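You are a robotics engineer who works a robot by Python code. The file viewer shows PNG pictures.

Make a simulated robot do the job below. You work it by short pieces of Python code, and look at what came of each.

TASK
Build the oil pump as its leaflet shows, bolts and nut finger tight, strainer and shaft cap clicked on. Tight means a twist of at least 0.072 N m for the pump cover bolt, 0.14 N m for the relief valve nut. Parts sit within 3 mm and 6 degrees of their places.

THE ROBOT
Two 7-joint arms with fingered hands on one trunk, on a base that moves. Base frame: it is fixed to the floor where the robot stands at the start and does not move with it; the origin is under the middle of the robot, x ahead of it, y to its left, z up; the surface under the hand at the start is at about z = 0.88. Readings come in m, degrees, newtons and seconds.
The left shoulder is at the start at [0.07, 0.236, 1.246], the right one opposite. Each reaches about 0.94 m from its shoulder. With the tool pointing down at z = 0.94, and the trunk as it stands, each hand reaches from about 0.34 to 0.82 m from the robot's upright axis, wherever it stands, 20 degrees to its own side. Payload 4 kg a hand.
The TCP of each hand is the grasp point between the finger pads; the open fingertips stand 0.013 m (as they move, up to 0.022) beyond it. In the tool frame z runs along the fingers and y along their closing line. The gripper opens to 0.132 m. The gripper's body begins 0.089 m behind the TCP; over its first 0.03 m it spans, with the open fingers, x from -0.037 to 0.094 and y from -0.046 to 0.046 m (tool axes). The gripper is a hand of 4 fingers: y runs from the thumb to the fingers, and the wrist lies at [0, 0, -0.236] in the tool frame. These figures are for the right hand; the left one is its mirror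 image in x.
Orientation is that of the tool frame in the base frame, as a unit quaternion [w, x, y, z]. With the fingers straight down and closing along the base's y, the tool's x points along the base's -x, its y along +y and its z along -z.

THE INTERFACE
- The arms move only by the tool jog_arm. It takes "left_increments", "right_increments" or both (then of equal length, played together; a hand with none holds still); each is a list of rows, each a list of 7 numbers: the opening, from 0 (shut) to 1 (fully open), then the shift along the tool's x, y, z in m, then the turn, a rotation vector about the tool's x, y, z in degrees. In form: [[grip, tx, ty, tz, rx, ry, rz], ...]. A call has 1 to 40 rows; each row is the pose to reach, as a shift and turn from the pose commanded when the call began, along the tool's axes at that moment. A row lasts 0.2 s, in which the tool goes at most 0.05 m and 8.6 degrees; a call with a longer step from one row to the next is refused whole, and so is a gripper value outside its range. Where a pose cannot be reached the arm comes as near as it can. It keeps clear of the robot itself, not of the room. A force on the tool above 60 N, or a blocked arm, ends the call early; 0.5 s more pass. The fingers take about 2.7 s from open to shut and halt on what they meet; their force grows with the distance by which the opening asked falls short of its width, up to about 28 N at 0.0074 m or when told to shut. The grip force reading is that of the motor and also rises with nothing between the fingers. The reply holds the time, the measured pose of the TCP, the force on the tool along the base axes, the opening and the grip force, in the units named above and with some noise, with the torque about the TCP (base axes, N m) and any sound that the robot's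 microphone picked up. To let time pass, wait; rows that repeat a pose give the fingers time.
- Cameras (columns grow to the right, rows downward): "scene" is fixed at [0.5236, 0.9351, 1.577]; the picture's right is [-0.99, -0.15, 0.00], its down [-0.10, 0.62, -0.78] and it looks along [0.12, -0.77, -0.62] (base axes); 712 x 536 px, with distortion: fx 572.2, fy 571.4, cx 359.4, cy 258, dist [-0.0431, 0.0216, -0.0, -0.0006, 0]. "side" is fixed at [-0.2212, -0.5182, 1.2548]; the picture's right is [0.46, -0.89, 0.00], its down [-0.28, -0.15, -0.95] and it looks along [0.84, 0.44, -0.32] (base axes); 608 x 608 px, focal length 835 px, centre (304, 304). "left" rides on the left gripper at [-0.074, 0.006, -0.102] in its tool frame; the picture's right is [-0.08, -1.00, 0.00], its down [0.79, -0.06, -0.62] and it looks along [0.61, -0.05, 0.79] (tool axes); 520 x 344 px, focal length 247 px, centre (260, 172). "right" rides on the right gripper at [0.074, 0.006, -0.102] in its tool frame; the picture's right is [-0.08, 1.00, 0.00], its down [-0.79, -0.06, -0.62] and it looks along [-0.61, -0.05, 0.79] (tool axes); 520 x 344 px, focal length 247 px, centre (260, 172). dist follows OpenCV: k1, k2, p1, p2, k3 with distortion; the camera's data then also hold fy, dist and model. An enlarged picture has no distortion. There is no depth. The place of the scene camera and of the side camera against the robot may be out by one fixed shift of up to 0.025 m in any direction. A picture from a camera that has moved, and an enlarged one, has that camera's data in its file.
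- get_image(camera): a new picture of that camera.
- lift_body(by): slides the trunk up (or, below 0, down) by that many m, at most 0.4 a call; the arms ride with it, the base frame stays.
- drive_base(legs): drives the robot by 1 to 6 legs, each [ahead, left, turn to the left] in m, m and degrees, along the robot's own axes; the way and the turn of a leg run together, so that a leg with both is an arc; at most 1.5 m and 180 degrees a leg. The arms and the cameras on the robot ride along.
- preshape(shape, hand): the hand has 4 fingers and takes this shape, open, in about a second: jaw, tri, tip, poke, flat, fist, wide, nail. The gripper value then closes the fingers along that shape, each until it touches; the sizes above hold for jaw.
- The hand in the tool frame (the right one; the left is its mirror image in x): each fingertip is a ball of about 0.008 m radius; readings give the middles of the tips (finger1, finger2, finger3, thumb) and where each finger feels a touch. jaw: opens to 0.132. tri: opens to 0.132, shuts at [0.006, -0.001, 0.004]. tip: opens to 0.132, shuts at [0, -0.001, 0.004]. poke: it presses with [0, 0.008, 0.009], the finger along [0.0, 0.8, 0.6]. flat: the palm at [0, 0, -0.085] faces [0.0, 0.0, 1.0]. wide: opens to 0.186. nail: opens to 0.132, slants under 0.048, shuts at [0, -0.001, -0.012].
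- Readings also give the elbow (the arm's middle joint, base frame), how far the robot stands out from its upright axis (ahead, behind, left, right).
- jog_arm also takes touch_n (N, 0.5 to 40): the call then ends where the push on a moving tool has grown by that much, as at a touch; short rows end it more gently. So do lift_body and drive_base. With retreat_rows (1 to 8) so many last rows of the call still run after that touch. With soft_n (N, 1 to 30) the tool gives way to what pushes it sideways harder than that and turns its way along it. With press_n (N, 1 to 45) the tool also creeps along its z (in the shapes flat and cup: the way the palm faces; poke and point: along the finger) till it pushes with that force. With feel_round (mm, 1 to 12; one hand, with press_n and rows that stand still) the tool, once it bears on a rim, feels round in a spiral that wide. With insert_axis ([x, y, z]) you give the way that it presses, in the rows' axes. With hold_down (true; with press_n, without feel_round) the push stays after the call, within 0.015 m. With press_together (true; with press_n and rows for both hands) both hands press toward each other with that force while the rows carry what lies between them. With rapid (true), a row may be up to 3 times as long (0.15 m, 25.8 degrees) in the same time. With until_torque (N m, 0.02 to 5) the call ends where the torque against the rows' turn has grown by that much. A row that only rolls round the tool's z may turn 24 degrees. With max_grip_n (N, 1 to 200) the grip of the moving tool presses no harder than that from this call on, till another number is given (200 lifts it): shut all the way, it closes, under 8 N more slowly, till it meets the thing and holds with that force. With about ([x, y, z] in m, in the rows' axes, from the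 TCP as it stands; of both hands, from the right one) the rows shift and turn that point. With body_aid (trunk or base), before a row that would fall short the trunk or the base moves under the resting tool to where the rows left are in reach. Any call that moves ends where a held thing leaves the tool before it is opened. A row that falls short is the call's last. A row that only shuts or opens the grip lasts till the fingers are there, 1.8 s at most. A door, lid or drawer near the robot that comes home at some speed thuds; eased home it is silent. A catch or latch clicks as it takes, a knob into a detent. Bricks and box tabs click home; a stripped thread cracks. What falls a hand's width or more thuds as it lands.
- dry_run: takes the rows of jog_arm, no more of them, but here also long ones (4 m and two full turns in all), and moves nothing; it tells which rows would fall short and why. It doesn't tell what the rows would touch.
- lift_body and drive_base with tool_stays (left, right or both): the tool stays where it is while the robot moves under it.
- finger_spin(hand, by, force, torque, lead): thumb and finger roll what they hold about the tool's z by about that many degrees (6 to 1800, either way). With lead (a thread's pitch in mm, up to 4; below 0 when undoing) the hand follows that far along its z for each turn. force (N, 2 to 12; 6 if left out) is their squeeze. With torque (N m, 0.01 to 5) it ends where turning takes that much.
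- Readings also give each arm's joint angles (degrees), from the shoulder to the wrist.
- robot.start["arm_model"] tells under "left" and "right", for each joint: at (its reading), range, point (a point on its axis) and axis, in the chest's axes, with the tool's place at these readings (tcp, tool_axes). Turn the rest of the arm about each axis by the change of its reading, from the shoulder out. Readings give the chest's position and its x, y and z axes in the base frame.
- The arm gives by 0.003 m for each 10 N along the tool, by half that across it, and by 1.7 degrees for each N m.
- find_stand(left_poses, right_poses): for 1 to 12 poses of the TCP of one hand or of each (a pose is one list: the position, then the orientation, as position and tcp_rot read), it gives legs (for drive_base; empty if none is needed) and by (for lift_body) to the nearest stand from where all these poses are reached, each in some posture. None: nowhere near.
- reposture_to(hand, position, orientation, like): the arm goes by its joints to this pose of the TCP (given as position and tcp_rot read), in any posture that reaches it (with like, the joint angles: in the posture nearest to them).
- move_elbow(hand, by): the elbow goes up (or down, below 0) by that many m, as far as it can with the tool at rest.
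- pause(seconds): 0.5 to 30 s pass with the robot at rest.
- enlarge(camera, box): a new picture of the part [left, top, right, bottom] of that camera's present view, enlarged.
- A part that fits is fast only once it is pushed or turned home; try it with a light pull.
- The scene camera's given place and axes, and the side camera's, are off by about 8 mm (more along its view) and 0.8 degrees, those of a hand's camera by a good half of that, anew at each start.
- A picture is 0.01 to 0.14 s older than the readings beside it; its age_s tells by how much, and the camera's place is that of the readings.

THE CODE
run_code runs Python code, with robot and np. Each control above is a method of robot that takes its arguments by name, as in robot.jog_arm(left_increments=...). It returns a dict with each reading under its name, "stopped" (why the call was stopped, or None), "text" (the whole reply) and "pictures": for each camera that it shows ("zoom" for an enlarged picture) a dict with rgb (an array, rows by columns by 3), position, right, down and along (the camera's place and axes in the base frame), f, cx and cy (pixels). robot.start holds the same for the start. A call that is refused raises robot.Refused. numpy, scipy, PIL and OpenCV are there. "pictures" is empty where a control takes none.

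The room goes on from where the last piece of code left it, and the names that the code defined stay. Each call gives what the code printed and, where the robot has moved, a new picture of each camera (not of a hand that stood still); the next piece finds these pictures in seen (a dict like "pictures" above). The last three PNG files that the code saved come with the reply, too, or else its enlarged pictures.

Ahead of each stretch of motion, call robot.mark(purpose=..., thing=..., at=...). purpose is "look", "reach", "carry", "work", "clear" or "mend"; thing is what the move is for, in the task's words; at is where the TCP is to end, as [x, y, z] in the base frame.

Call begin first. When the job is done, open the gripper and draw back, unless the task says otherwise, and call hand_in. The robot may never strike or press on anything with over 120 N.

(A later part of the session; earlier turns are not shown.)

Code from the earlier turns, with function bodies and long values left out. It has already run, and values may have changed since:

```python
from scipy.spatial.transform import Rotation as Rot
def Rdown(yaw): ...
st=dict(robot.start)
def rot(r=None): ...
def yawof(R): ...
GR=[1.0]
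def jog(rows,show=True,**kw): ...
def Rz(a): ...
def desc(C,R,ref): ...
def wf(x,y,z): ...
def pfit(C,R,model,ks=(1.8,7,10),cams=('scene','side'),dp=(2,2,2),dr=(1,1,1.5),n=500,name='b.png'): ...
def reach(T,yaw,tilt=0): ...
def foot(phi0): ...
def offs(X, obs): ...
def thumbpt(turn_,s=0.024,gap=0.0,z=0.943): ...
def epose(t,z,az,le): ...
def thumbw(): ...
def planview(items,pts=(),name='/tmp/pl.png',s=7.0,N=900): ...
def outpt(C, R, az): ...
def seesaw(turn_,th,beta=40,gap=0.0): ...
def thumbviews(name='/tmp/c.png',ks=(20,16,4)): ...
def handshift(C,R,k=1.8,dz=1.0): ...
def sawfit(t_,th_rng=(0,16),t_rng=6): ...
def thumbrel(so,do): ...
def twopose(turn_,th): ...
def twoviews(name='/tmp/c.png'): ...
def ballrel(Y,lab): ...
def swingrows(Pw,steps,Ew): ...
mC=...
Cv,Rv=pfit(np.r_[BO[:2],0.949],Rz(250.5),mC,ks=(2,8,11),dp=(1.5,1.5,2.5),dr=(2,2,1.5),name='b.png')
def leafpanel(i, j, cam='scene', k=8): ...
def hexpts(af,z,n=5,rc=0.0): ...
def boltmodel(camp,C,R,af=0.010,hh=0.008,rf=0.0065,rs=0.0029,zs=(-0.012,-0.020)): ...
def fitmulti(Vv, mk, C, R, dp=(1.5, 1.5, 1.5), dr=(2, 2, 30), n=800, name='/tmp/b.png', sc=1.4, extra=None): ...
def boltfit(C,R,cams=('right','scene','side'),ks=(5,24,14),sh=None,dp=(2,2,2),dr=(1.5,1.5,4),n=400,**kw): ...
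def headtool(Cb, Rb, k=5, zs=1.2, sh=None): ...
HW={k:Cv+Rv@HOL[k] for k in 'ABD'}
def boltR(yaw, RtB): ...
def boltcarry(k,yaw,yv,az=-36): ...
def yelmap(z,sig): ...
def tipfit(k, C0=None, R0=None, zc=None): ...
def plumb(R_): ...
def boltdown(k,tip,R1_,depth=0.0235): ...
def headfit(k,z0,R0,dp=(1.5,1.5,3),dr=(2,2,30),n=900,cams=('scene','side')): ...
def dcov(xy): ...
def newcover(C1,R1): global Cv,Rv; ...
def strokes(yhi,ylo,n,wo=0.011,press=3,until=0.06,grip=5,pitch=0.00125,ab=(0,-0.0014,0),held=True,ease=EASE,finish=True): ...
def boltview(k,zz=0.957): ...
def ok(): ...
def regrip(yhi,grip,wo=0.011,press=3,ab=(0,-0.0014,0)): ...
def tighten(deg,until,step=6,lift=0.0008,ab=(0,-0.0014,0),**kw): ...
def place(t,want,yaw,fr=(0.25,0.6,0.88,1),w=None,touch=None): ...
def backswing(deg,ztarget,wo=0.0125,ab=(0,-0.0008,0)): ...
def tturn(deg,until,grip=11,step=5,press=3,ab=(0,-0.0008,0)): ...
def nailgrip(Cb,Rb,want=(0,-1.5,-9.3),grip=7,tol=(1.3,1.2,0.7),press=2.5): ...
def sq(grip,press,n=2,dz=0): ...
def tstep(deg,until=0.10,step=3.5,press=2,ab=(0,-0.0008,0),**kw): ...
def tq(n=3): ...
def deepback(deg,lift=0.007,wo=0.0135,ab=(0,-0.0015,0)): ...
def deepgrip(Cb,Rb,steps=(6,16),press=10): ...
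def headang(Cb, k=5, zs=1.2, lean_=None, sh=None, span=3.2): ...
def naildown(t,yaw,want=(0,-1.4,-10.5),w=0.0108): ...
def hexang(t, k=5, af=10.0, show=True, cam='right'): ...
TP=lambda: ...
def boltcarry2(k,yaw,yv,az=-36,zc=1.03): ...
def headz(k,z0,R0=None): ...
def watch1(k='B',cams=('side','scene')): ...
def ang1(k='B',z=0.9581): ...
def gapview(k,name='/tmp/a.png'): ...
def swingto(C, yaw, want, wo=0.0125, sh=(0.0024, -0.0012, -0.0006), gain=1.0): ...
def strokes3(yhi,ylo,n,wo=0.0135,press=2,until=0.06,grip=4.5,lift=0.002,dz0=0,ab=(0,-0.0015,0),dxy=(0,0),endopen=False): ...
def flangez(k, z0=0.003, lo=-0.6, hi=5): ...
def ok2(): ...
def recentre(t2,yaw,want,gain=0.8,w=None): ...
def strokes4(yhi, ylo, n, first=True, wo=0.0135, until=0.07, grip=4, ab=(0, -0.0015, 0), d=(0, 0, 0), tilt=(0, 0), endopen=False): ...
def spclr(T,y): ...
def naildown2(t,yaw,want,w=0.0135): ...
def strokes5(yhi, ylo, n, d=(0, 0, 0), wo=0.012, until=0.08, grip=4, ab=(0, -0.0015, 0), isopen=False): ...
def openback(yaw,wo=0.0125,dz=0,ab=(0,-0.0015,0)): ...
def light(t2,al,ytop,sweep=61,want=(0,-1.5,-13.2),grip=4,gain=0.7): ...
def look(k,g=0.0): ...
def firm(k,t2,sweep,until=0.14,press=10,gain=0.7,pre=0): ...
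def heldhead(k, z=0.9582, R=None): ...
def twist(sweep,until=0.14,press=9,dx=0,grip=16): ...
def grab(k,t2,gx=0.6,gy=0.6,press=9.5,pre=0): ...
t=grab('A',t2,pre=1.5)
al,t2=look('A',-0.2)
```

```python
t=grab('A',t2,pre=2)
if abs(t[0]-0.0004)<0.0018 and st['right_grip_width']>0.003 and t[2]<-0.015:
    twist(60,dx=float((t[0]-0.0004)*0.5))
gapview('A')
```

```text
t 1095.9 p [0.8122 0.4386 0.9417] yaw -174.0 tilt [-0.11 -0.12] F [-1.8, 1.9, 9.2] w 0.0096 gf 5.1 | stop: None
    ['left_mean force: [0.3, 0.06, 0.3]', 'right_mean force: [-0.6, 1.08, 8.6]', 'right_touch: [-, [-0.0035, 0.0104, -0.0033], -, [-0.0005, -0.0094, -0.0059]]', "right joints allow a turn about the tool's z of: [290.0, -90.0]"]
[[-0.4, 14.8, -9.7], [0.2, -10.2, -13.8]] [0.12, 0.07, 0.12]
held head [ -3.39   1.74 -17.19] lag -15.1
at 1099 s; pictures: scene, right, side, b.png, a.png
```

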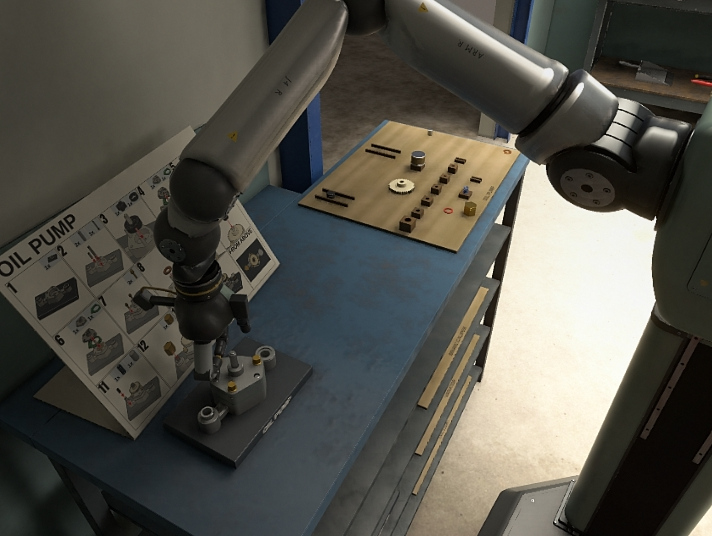

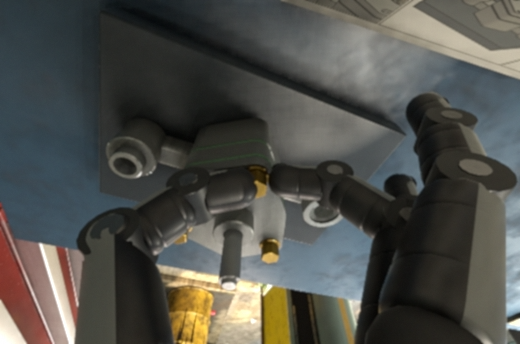

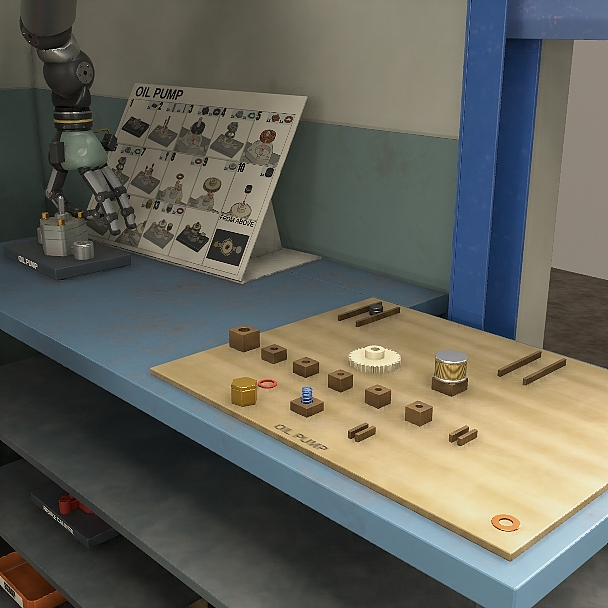

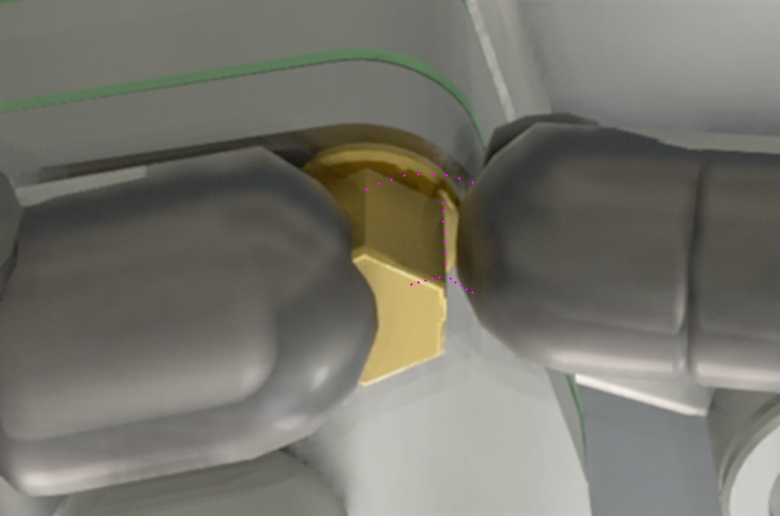

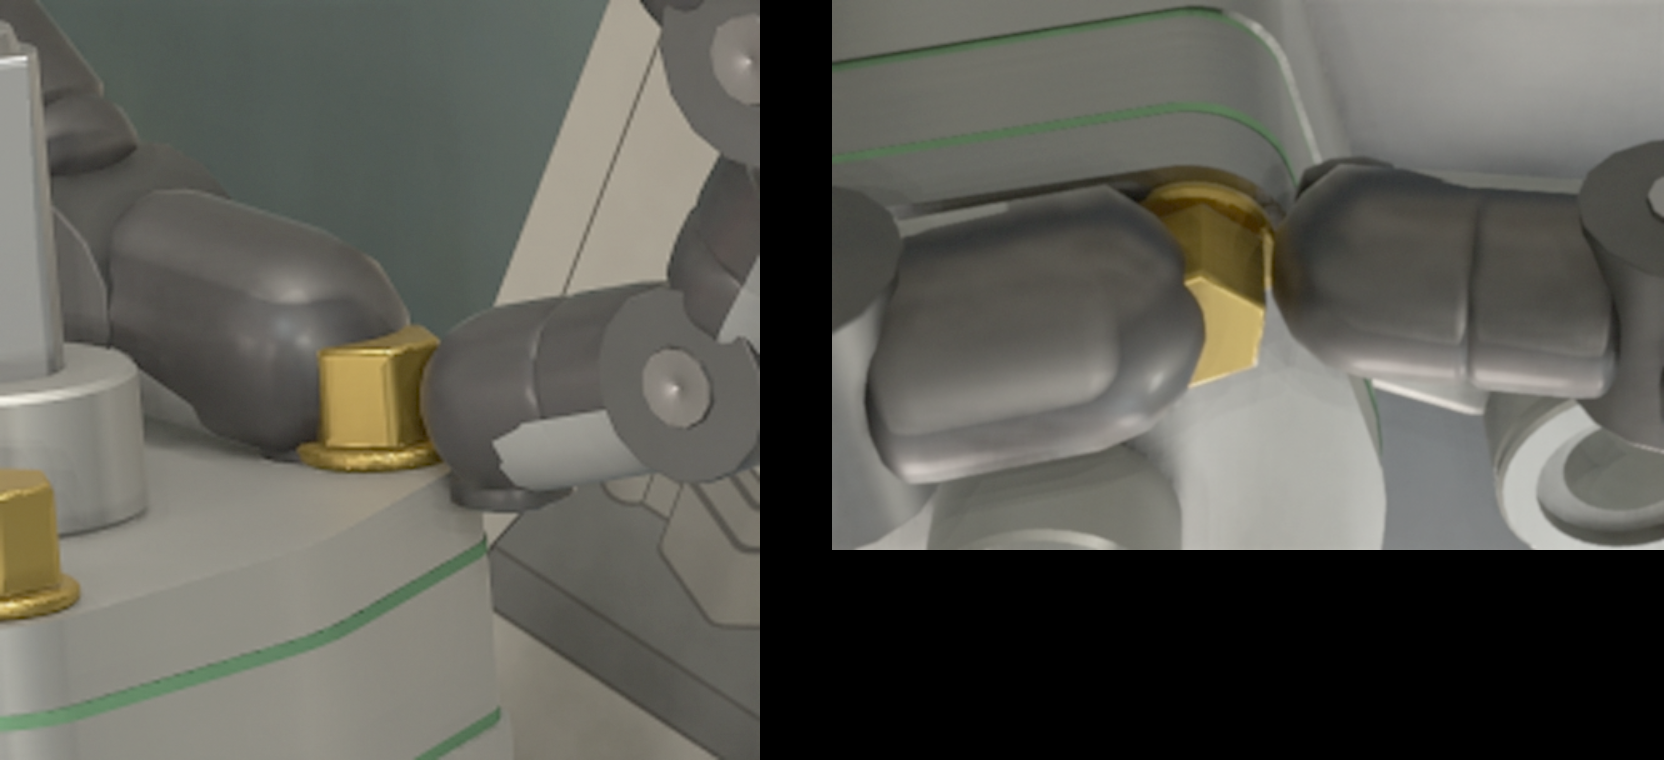

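```python
robot.mark(purpose='mend',thing='pump cover bolt',at=[0.8125,0.438,0.941])
g=0.0115/0.132
r=jog([[g,0,0,0,0,0,0],[g,0,0,-0.004,0,0,0],[g,0,0,-0.0065,0,0,0]])
al,t2=look('A',-0.2);print(TP())
```

```text
t 1101.8 p [0.8117 0.4367 0.9449] yaw -174.3 tilt [-0.22 -0.24] F [0.6, 0.7, 1.8] w 0.0115 gf 0.1 | stop: None
    ["right joints allow a turn about the tool's z of: [290.0, -90.0]"]
head in tool [ -0.07  -2.33 -13.71] shift [ 3.5 -2.3 -0.5] aligned yaw mod60 56.3 lag -9.4 score 0.39
aligned yaw mod60 50.6 lag -15.1 tool [ -0.11  -2.54 -13.71]
[[-0.3, 13.2, -10.8], [0.2, -14.7, -12.4]]
at 1102 s; pictures: scene, right, side, b.png
```

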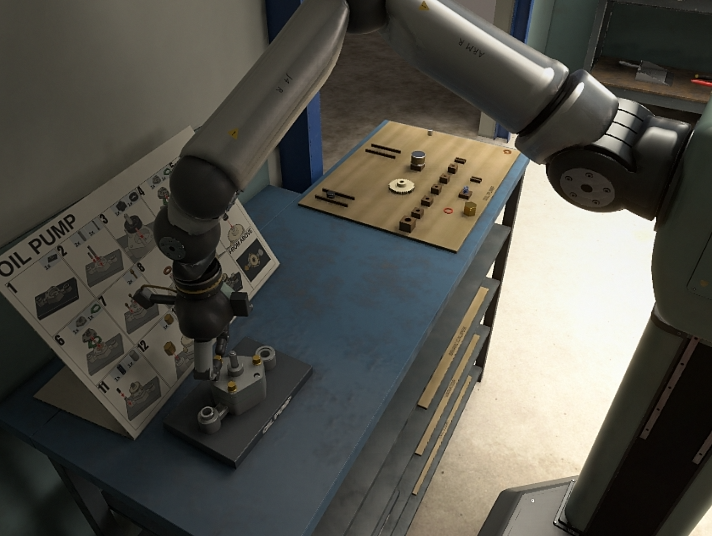

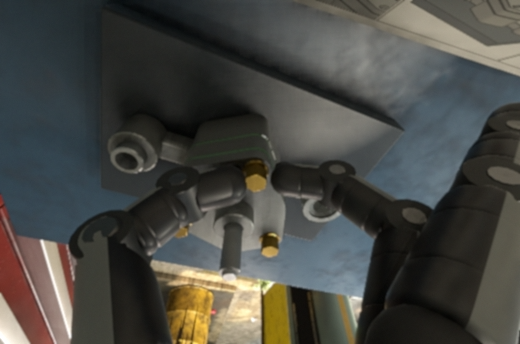

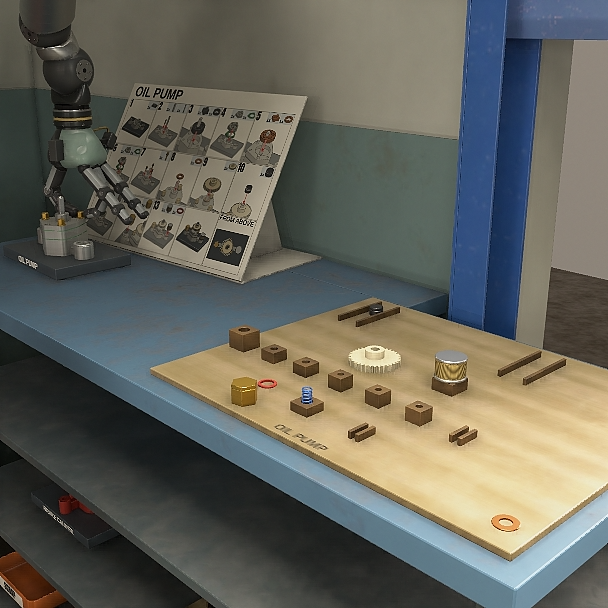

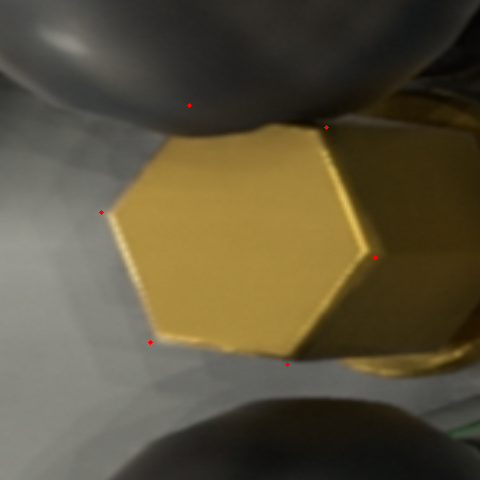

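```python
robot.mark(purpose='work',thing='pump cover bolt',at=[0.8125,0.438,0.941])
def grab2(k,t2,al,ytop,gx=0.6,gy=0.6,press=9.5,dz=0):
    y=yawof(rot());y+=360*round((ytop-y)/360);ys=min(ytop,al+60*np.floor((ytop+4-al)/60));m=y-ys;n=max(1,int(np.ceil(abs(m)/8)))
    dx,dy=float(t2[0]*gx),float((t2[1]+0.0015)*gy)
    r=jog([[GR[0],dx,dy,dz,0,0,float(m*i/n)] for i in range(1,n+1)]+[[0,dx,dy,dz,0,0,float(m)]],max_grip_n=3,about=[0,-0.0015,0]);print(TP())
    r=jog([[0,0,0,z,0,0,0] for z in (0.002,0.003,0.003,0.003)],press_n=press,max_grip_n=6);print(TP(),st['right_ft_torque'])
    return heldhead(k)
t=grab2('A',t2,al,185)
tp=np.array(st['right_fingertips'])*1e3
if abs(t[0]-0.0004)<0.002 and 13<tp[1,1]-tp[3,1]<22 and t[2]<-0.015:
    twist(50,dx=float((t[0]-0.0004)*0.5))
gapview('A')
```

```text
t 1104.2 p [0.8123 0.4359 0.9433] yaw 170.6 tilt [-0.16 -0.56] F [1.3, -0.2, 0.1] w 0.0032 gf 2.9 | stop: None
    ['right_touch: [-, -, -, [0.0009, -0.0057, -0.0064]]', "right joints allow a turn about the tool's z of: [270.0, -100.0]"]
[[-0.1, 6.4, -11.9], [0.6, -10.7, -13.3]]
t 1105.4 p [0.8117 0.4382 0.9418] yaw 170.6 tilt [-0.04 -0.46] F [-0.4, -1.2, 7.9] w 0.0043 gf 6.4 | stop: None
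    ['left_mean force: [0.14, 0.02, 0.42]', 'right_mean force: [0.17, -0.08, 9.24]', 'right_touch: [-, [-0.0002, 0.0054, -0.0102], -, [0.0006, -0.006, -0.0097]]', "right joints allow a turn about the tool's z of: [270.0, -100.0]"]
[[0.2, 5.7, -12.6], [-0.5, -9.4, -15.3]] [-0.12, 0.07, -0.01]
held head [ -0.06  -1.2  -17.11] lag 2.5
t 1110.2 p [0.8088 0.4446 0.9402] yaw 122.1 tilt [-0.42 -0.29] F [-1.4, 6.9, 0.1] w 0.0004 gf 16.5 | stop: stopped in row 9 (right hand): the torque grew by the amount asked; the commanded pose is now the measured one
    ["right joints allow a turn about the tool's z of: [220.0, -150.0]", 'stopped in row 9 (right hand): the torque grew by the amount asked; the commanded pose is now the measured one']
[[-0.6, 1.7, -15.3], [0.2, -7.3, -16.4]] [0.09, 0.08, 0.34]
at 1111 s; pictures: scene, right, side, b.png, a.png
```

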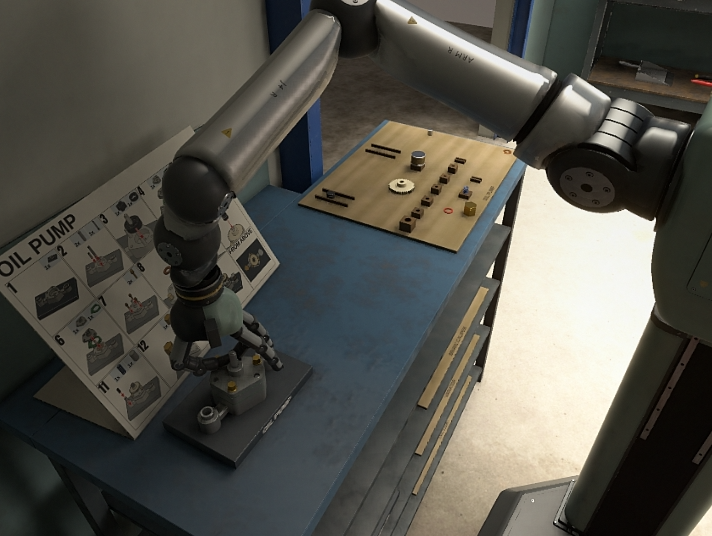

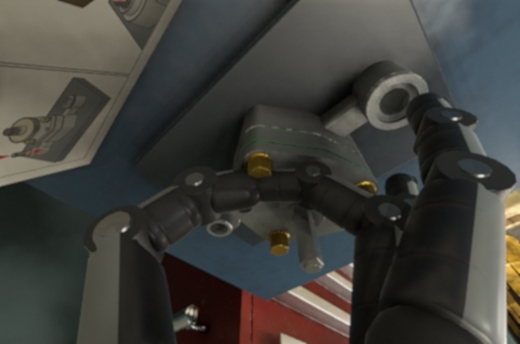

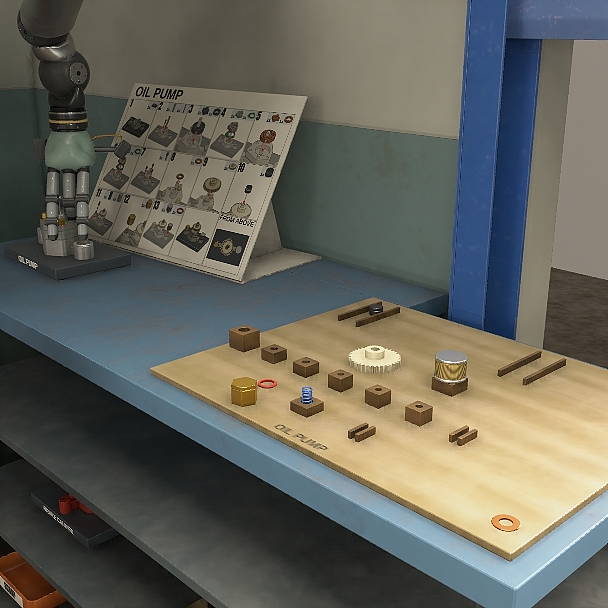

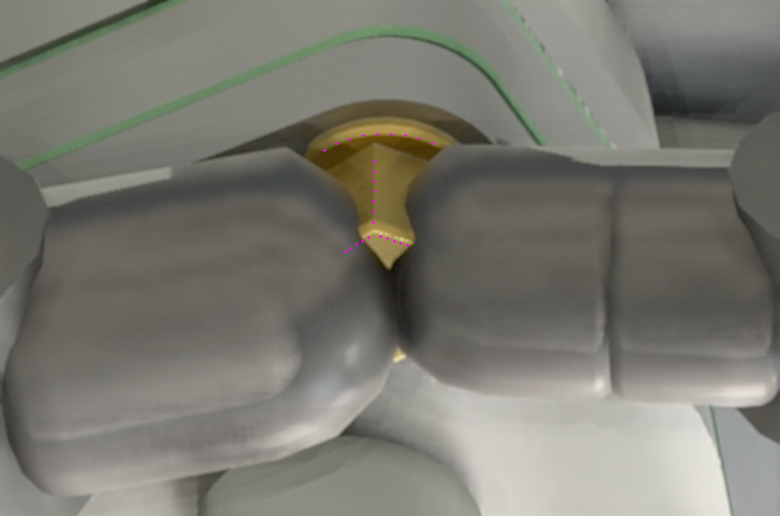

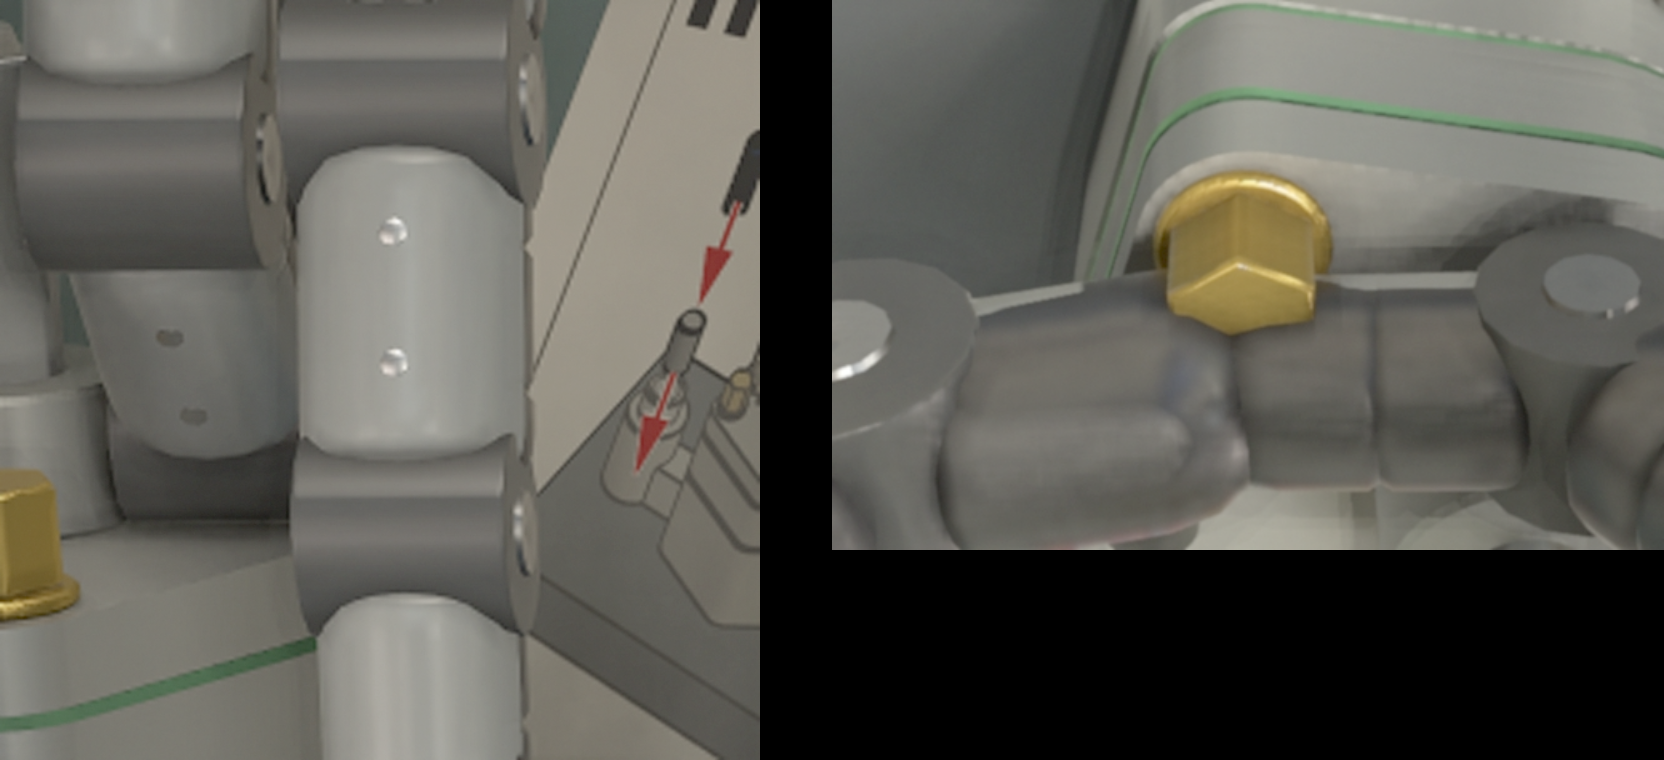

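```python
robot.mark(purpose='mend',thing='pump cover bolt',at=[0.8125,0.438,0.946])
g=0.0135/0.132
r=jog([[g,0,0,0,0,0,0],[g,0.002,0,-0.005,0,0,-3],[g,0.002,0,-0.0065,0,0,-10]]+[[g,0.002,0,-0.0065,0,0,-a] for a in (28,46,56)],about=[0,-0.0015,0])
al,t2=look('A',-0.3);flangez('A',hi=3,lo=-1.2);print('B');ang1('B');print(TP())
```

```text
t 1114.7 p [0.8124 0.4391 0.9454] yaw 177.6 tilt [-0.12 -0.46] F [-0.7, 0.4, 0.5] w 0.0141 gf 0.1 | stop: None
    ["right joints allow a turn about the tool's z of: [280.0, -100.0]"]
head in tool [  0.94   0.72 -13.52] shift [ 1.6 -1.7 -0.9] aligned yaw mod60 52.7 lag -4.9 score 0.41
aligned yaw mod60 53.4 lag -4.2 tool [  0.9    0.45 -13.52]
gap A -0.35 side -0.3 score -0.08
B
head in tool [-54.37  12.25 -13.01] shift [ 2.4 -0.9 -0.5]
aligned yaw mod60 55.9 lag -1.7 tool [-54.36  12.19 -13.01]
[[0.1, 14.6, -10.6], [-0.3, -17.5, -13.0]]
at 1116 s; pictures: scene, right, side, b.png
```

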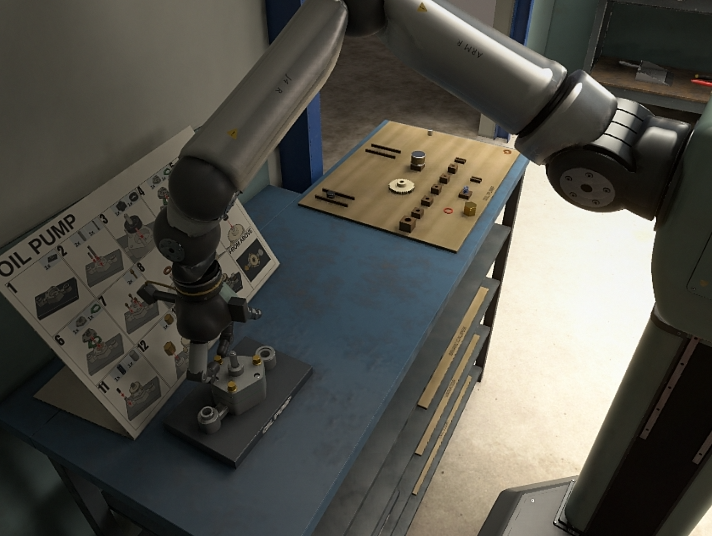

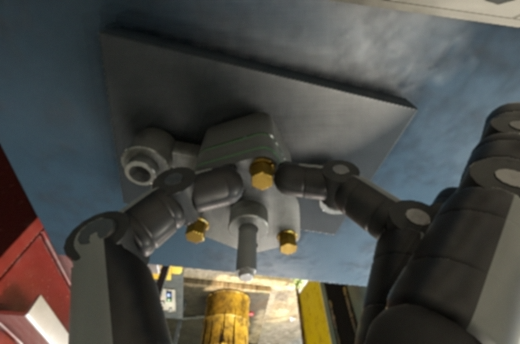

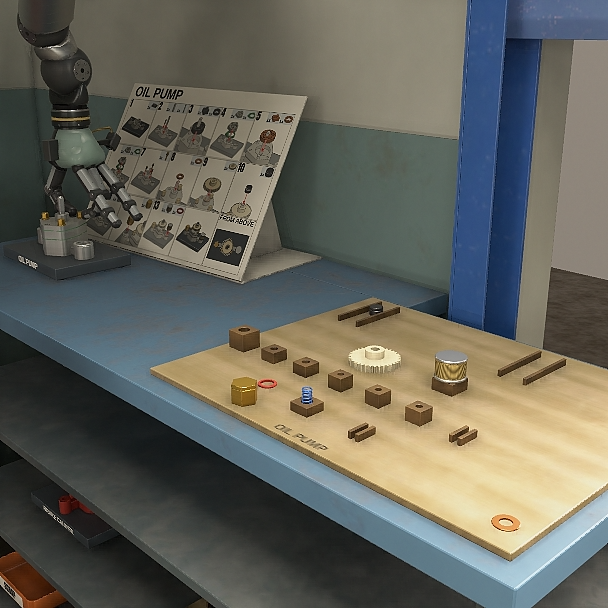

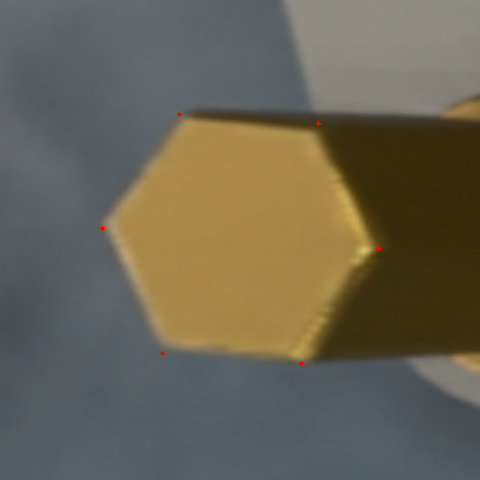

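```python
robot.mark(purpose='work',thing='pump cover bolt',at=[0.8125,0.438,0.941])
t=grab2('A',t2,al,185,gx=0.4,gy=0.6)
tp=np.array(st['right_fingertips'])*1e3
if abs(t[0])<0.0016 and 13<tp[1,1]-tp[3,1]<22 and t[2]<-0.015:
    twist(42,dx=float((t[0]+0.0004)*0.6),grip=14)
gapview('A')
```

```text
t 1117.2 p [0.8107 0.4382 0.9464] yaw 173.5 tilt [-0.26 -0.44] F [-0.2, -1.0, 1.7] w 0.0064 gf 2.9 | stop: None
    ["right joints allow a turn about the tool's z of: [270.0, -100.0]"]
[[0.5, 11.1, -11.1], [0.7, -13.1, -12.4]]
t 1118.7 p [0.8115 0.4379 0.9429] yaw 173.5 tilt [-0.13 -0.34] F [0.2, -1.7, 6.1] w 0.0065 gf 5.9 | stop: None
    ['left_mean force: [0.13, -0.31, 0.21]', 'right_mean force: [-0.44, -2.09, 6.73]', 'right_touch: [-, [0.0002, 0.0065, -0.0112], -, [0.0014, -0.0058, -0.0077]]', "right joints allow a turn about the tool's z of: [270.0, -100.0]"]
[[-0.2, 8.1, -14.5], [0.5, -11.0, -15.1]] [0.01, -0.05, -0.01]
held head [  0.42  -0.46 -16.  ] lag 1.1
t 1121.4 p [0.8138 0.4509 0.9458] yaw 132.4 tilt [0.51 0.02] F [2.0, 6.1, 5.7] w 0.0 gf 0.1 | stop: stopped in row 8 (right hand): the held thing left the tool; the commanded pose is now the measured one
    ['right_touch: [-, [0.0031, 0.0051, -0.0095], -, -]', "right joints allow a turn about the tool's z of: [230.0, -140.0]", 'stopped in row 8 (right hand): the held thing left the tool; the commanded pose is now the measured one']
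[[0.0, 3.3, -10.5], [0.1, -9.8, -13.1]] [-0.18, -0.05, 0.06]
at 1122 s; pictures: scene, right, side, b.png, a.png
```

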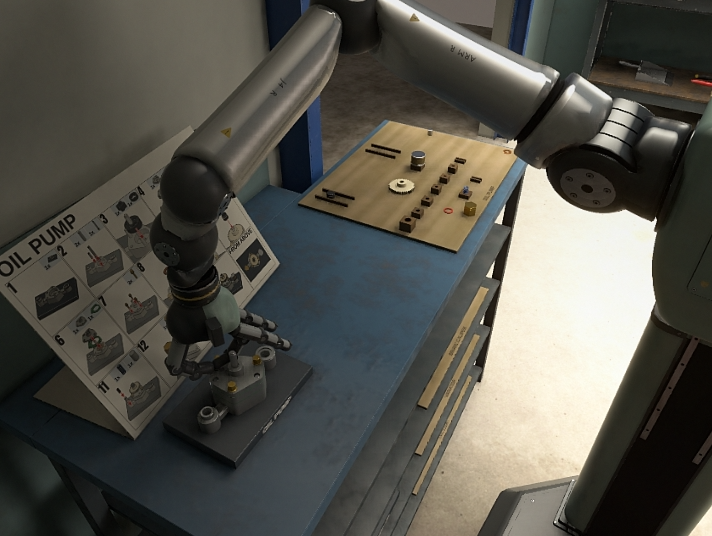

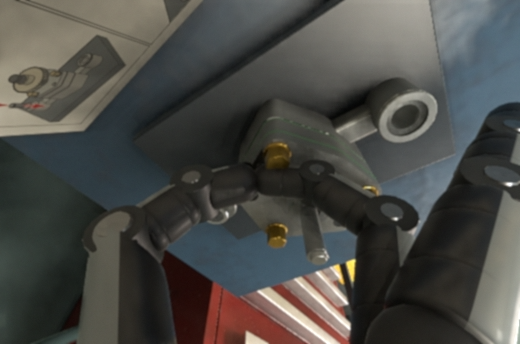

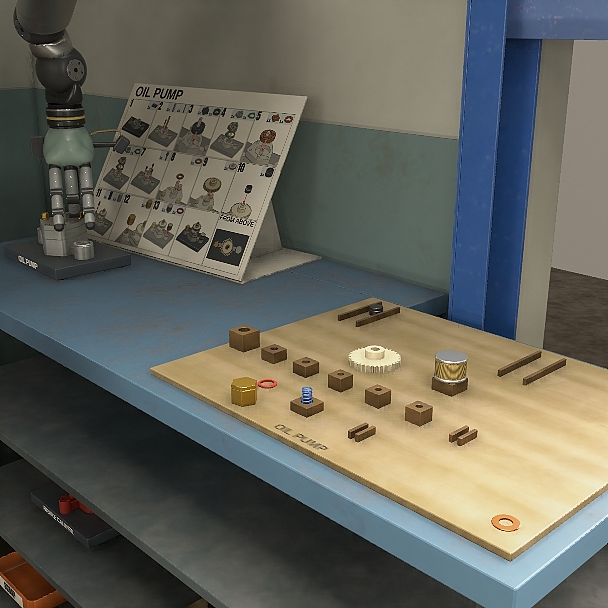

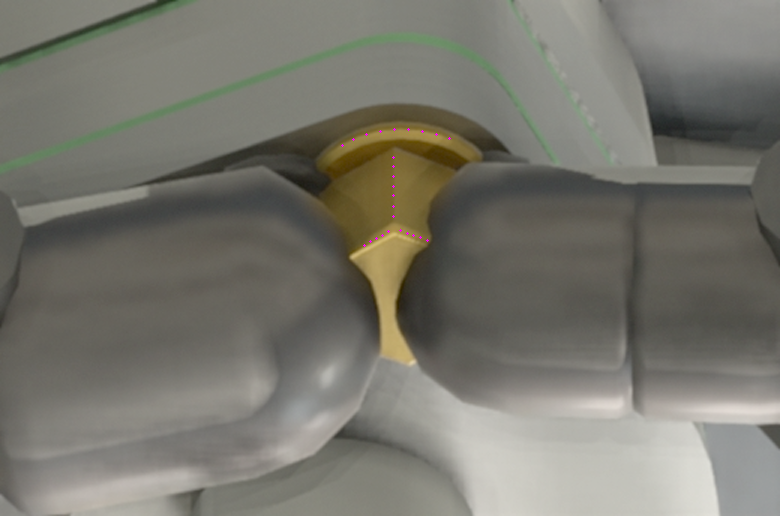

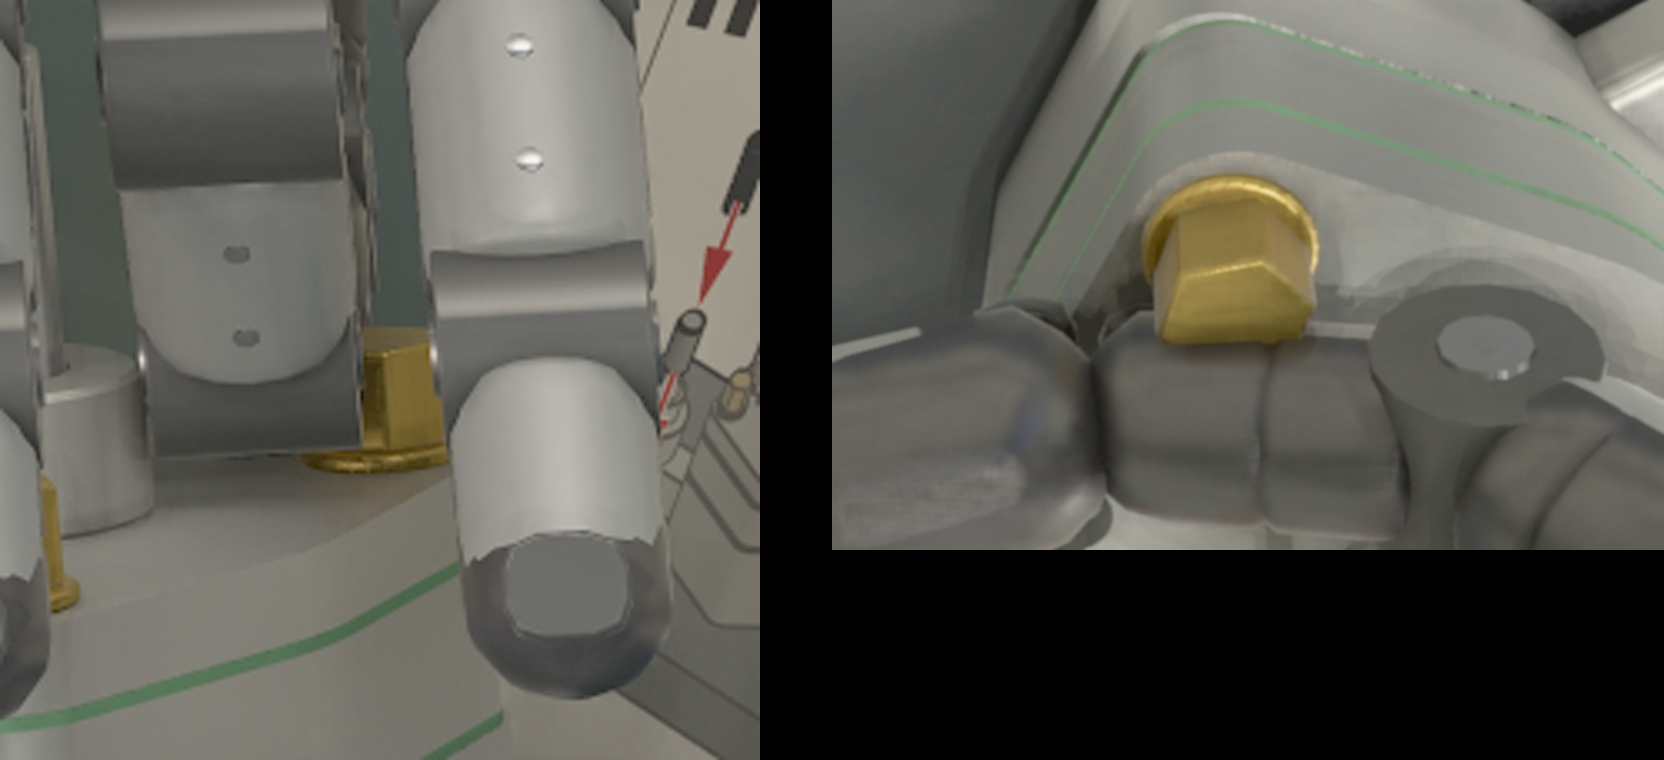

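```python
robot.mark(purpose='mend',thing='pump cover bolt',at=[0.8125,0.438,0.946])
r=jog([[0,0,0,-z,0,0,0] for z in (0.004,0.010,0.014)]+[[0.0135/0.132,0,0,-0.015,0,0,-6]]+[[0.0135/0.132,0,0,-0.015,0,0,-a] for a in (22,38)],max_grip_n=4,about=[0,-0.0015,0])
C=np.r_[HW['A'][:2],0.958];t=headtool(C,Rz(52+30));al,t2=hexang(t);flangez('A',hi=3,lo=-1.2)
C2,R2=pfit(Cv,Rv,mC)[:2];desc(C2,R2,Cv)
```

```text
t 1123.9 p [0.8131 0.446  0.9564] yaw 170.1 tilt [ 0.23 -0.02] F [-0.3, 0.2, 0.5] w 0.0125 gf 0.0 | stop: None
    ["right joints allow a turn about the tool's z of: [270.0, -100.0]"]
head in tool [ 0.94  7.17 -2.03] shift [ 2.1 -2.  -0.4]
aligned yaw mod60 54.7 lag 4.5 tool [ 1.07  7.47 -2.03]
gap A -0.3 side -0.3 score -0.142
at [-0.9  -0.12 -0.05] lean 0.0 toward 13 turn 249.1
at 1124 s; pictures: scene, right, side, b.png, b.png
```

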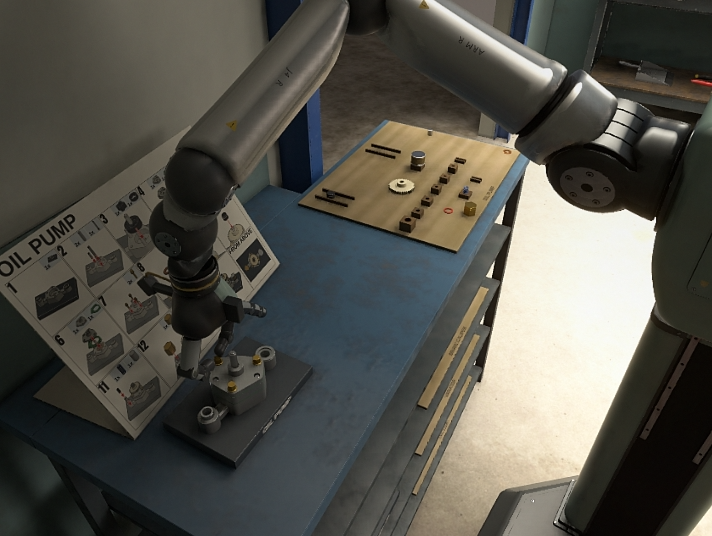

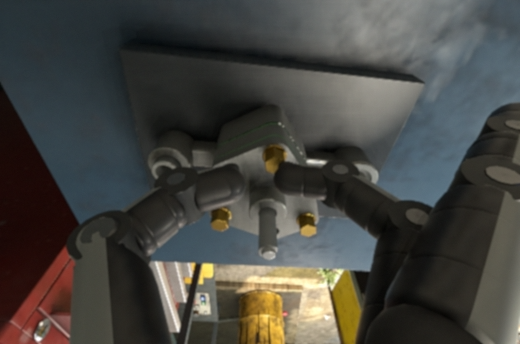

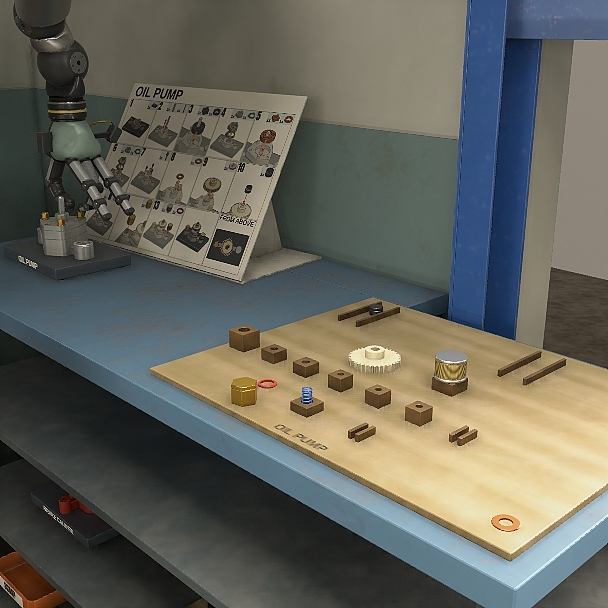

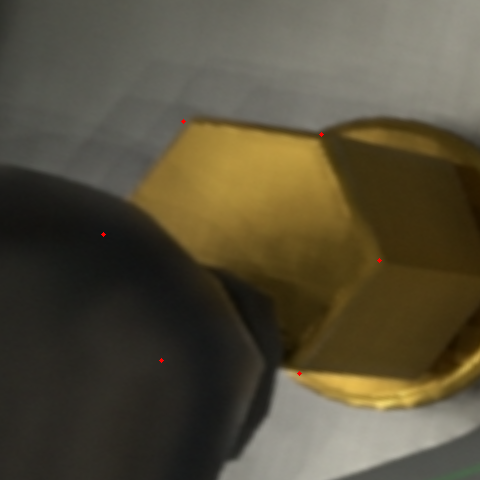

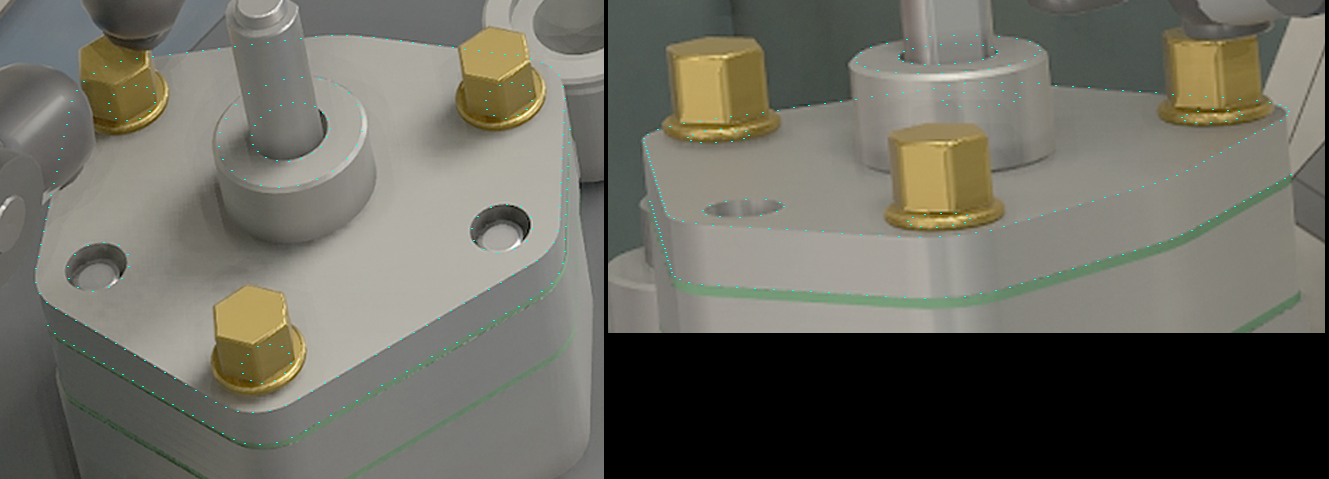

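```python
newcover(C2,R2)
robot.mark(purpose='work',thing='pump cover bolt',at=[0.8125,0.438,0.941])
d=t-np.array([0,-1.5,-13.6])*1e-3;rv=np.degrees(Rot.from_matrix(rot().T@Rdown(173)).as_rotvec())
r=jog([[0.0125/0.132,float(d[0]*a),float(d[1]*a),float(d[2]*b)]+[float(v*a) for v in rv] for a,b in ((0.6,0),(1,0.15),(1,0.6),(1,1))])
al,t2=look('A',-0.3);print(TP())
```

```text
t 1125.0 p [0.8138 0.4378 0.945 ] yaw 173.0 tilt [ 0.21 -0.24] F [0.0, -0.2, 0.8] w 0.0125 gf 0.1 | stop: None
    ['right_touch: [-, -, -, [-0.0006, -0.0111, -0.0028]]', "right joints allow a turn about the tool's z of: [270.0, -100.0]"]
head in tool [ -1.32  -1.48 -13.47] shift [ 1.5 -2.3 -0.5] aligned yaw mod60 47.2 lag -5.8 score 0.41
aligned yaw mod60 50.4 lag -2.6 tool [ -1.39  -1.46 -13.47]
[[0.2, 13.9, -10.4], [-0.5, -15.8, -13.7]]
at 1127 s; pictures: scene, right, side, b.png
```

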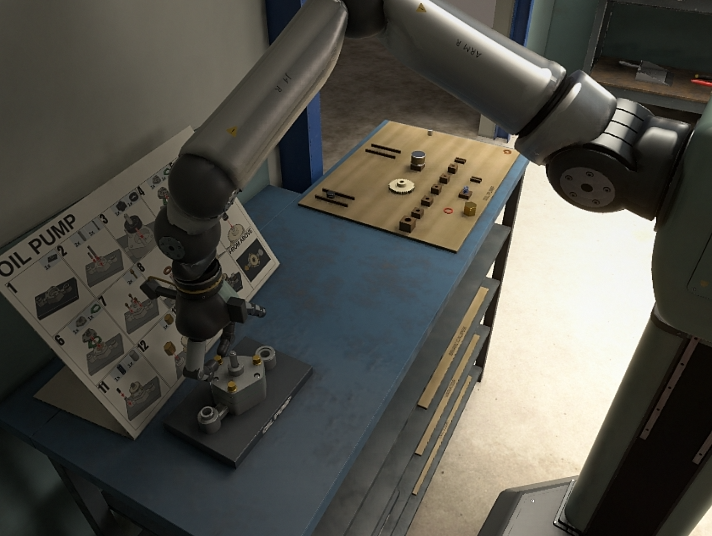

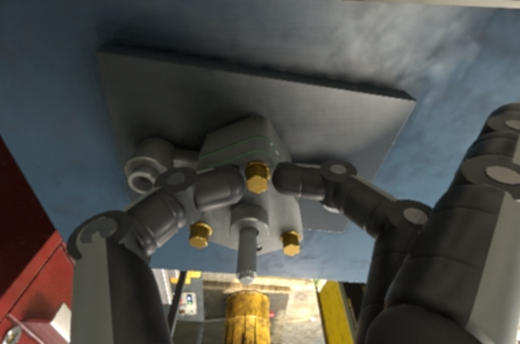

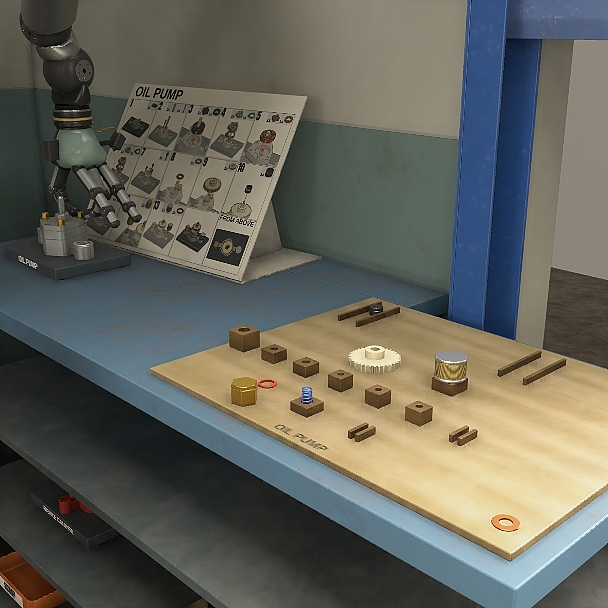

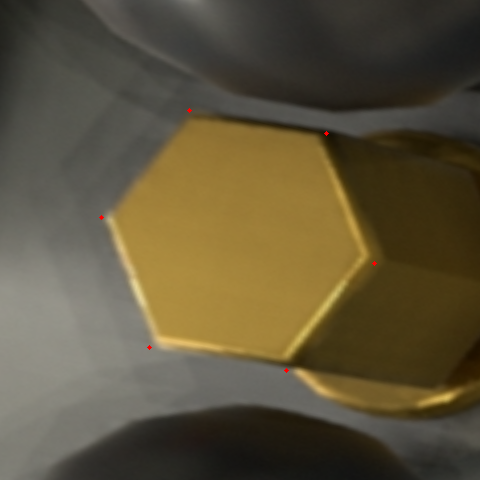

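```python
t=grab2('A',t2,al,185,gx=0.3,gy=0.5)
tp=np.array(st['right_fingertips'])*1e3
if abs(t[0])<0.0016 and 13<tp[1,1]-tp[3,1]<22 and t[2]<-0.015:
    sq(16,9.5,2);t=heldhead('A');q0=tq(1)
    if st['right_grip_width']>0.002:
        r=jog([[0,0,0,0,0,0,a] for a in (3,7,11)],press_n=9,until_torque=0.13,about=[0,-0.0015,0]);print(TP(),st.get('right_touch'));q1=tq(2);t=heldhead('A')
gapview('A')
```

```text
t 1127.6 p [0.8104 0.4377 0.946 ] yaw 170.6 tilt [-0.13 -0.22] F [0.2, -0.9, 4.8] w 0.0068 gf 3.3 | stop: None
    ["right joints allow a turn about the tool's z of: [270.0, -100.0]"]
[[0.2, 10.8, -10.5], [0.0, -14.1, -13.6]]
t 1129.0 p [0.8129 0.4368 0.9404] yaw 170.6 tilt [-0.15 -0.45] F [-0.6, -1.0, 7.9] w 0.0049 gf 6.3 | stop: None
    ['left_mean force: [-0.14, 0.13, -0.21]', 'right_mean force: [0.15, -1.23, 7.22]', 'right_touch: [-, [0.0004, 0.0057, -0.0102], -, [0.001, -0.0068, -0.008]]', "right joints allow a turn about the tool's z of: [270.0, -100.0]"]
[[0.1, 6.2, -14.8], [-0.1, -9.5, -15.8]] [-0.17, 0.08, 0.06]
held head [  0.1   -1.44 -18.51] lag 2.0
t 1131.4 p [0.8126 0.4367 0.9402] yaw 170.6 tilt [-0.15 -0.45] F [-1.1, -1.4, 10.4] w 0.0042 gf 15.3 | stop: None
    ['left_mean force: [-0.27, -0.04, -0.12]', 'right_mean force: [0.13, -1.36, 8.45]', "right joints allow a turn about the tool's z of: [270.0, -100.0]"]
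rose -0.2 [-0.22, 0.14, 0.04] [[0.1, 6.2, -14.8], [0.3, -8.9, -16.3]]
held head [ -0.52  -1.37 -18.71] lag 8.0
tz [0.04, 0.03] 0.035 F [0.4, -2.0, 11.0]
t 1135.1 p [0.8124 0.4371 0.9406] yaw 159.6 tilt [-0.27 -0.19] F [0.7, -1.4, 9.5] w 0.0042 gf 16.2 | stop: None
    ['right_touch: [-, [0.0003, 0.0044, -0.0133], -, [-0.0003, -0.0057, -0.0143]]', "right joints allow a turn about the tool's z of: [260.0, -120.0]"]
[[0.1, 6.2, -14.8], [0.3, -8.9, -16.3]] [None, [0.0003, 0.0044, -0.0133], None, [-0.0003, -0.0057, -0.0143]]
tz [0.1, 0.01, 0.06] 0.057 F [-0.1, -1.1, 10.3]
held head [ -0.58  -1.06 -17.8 ] lag 4.4
at 1139 s; pictures: scene, right, side, b.png, a.png
```

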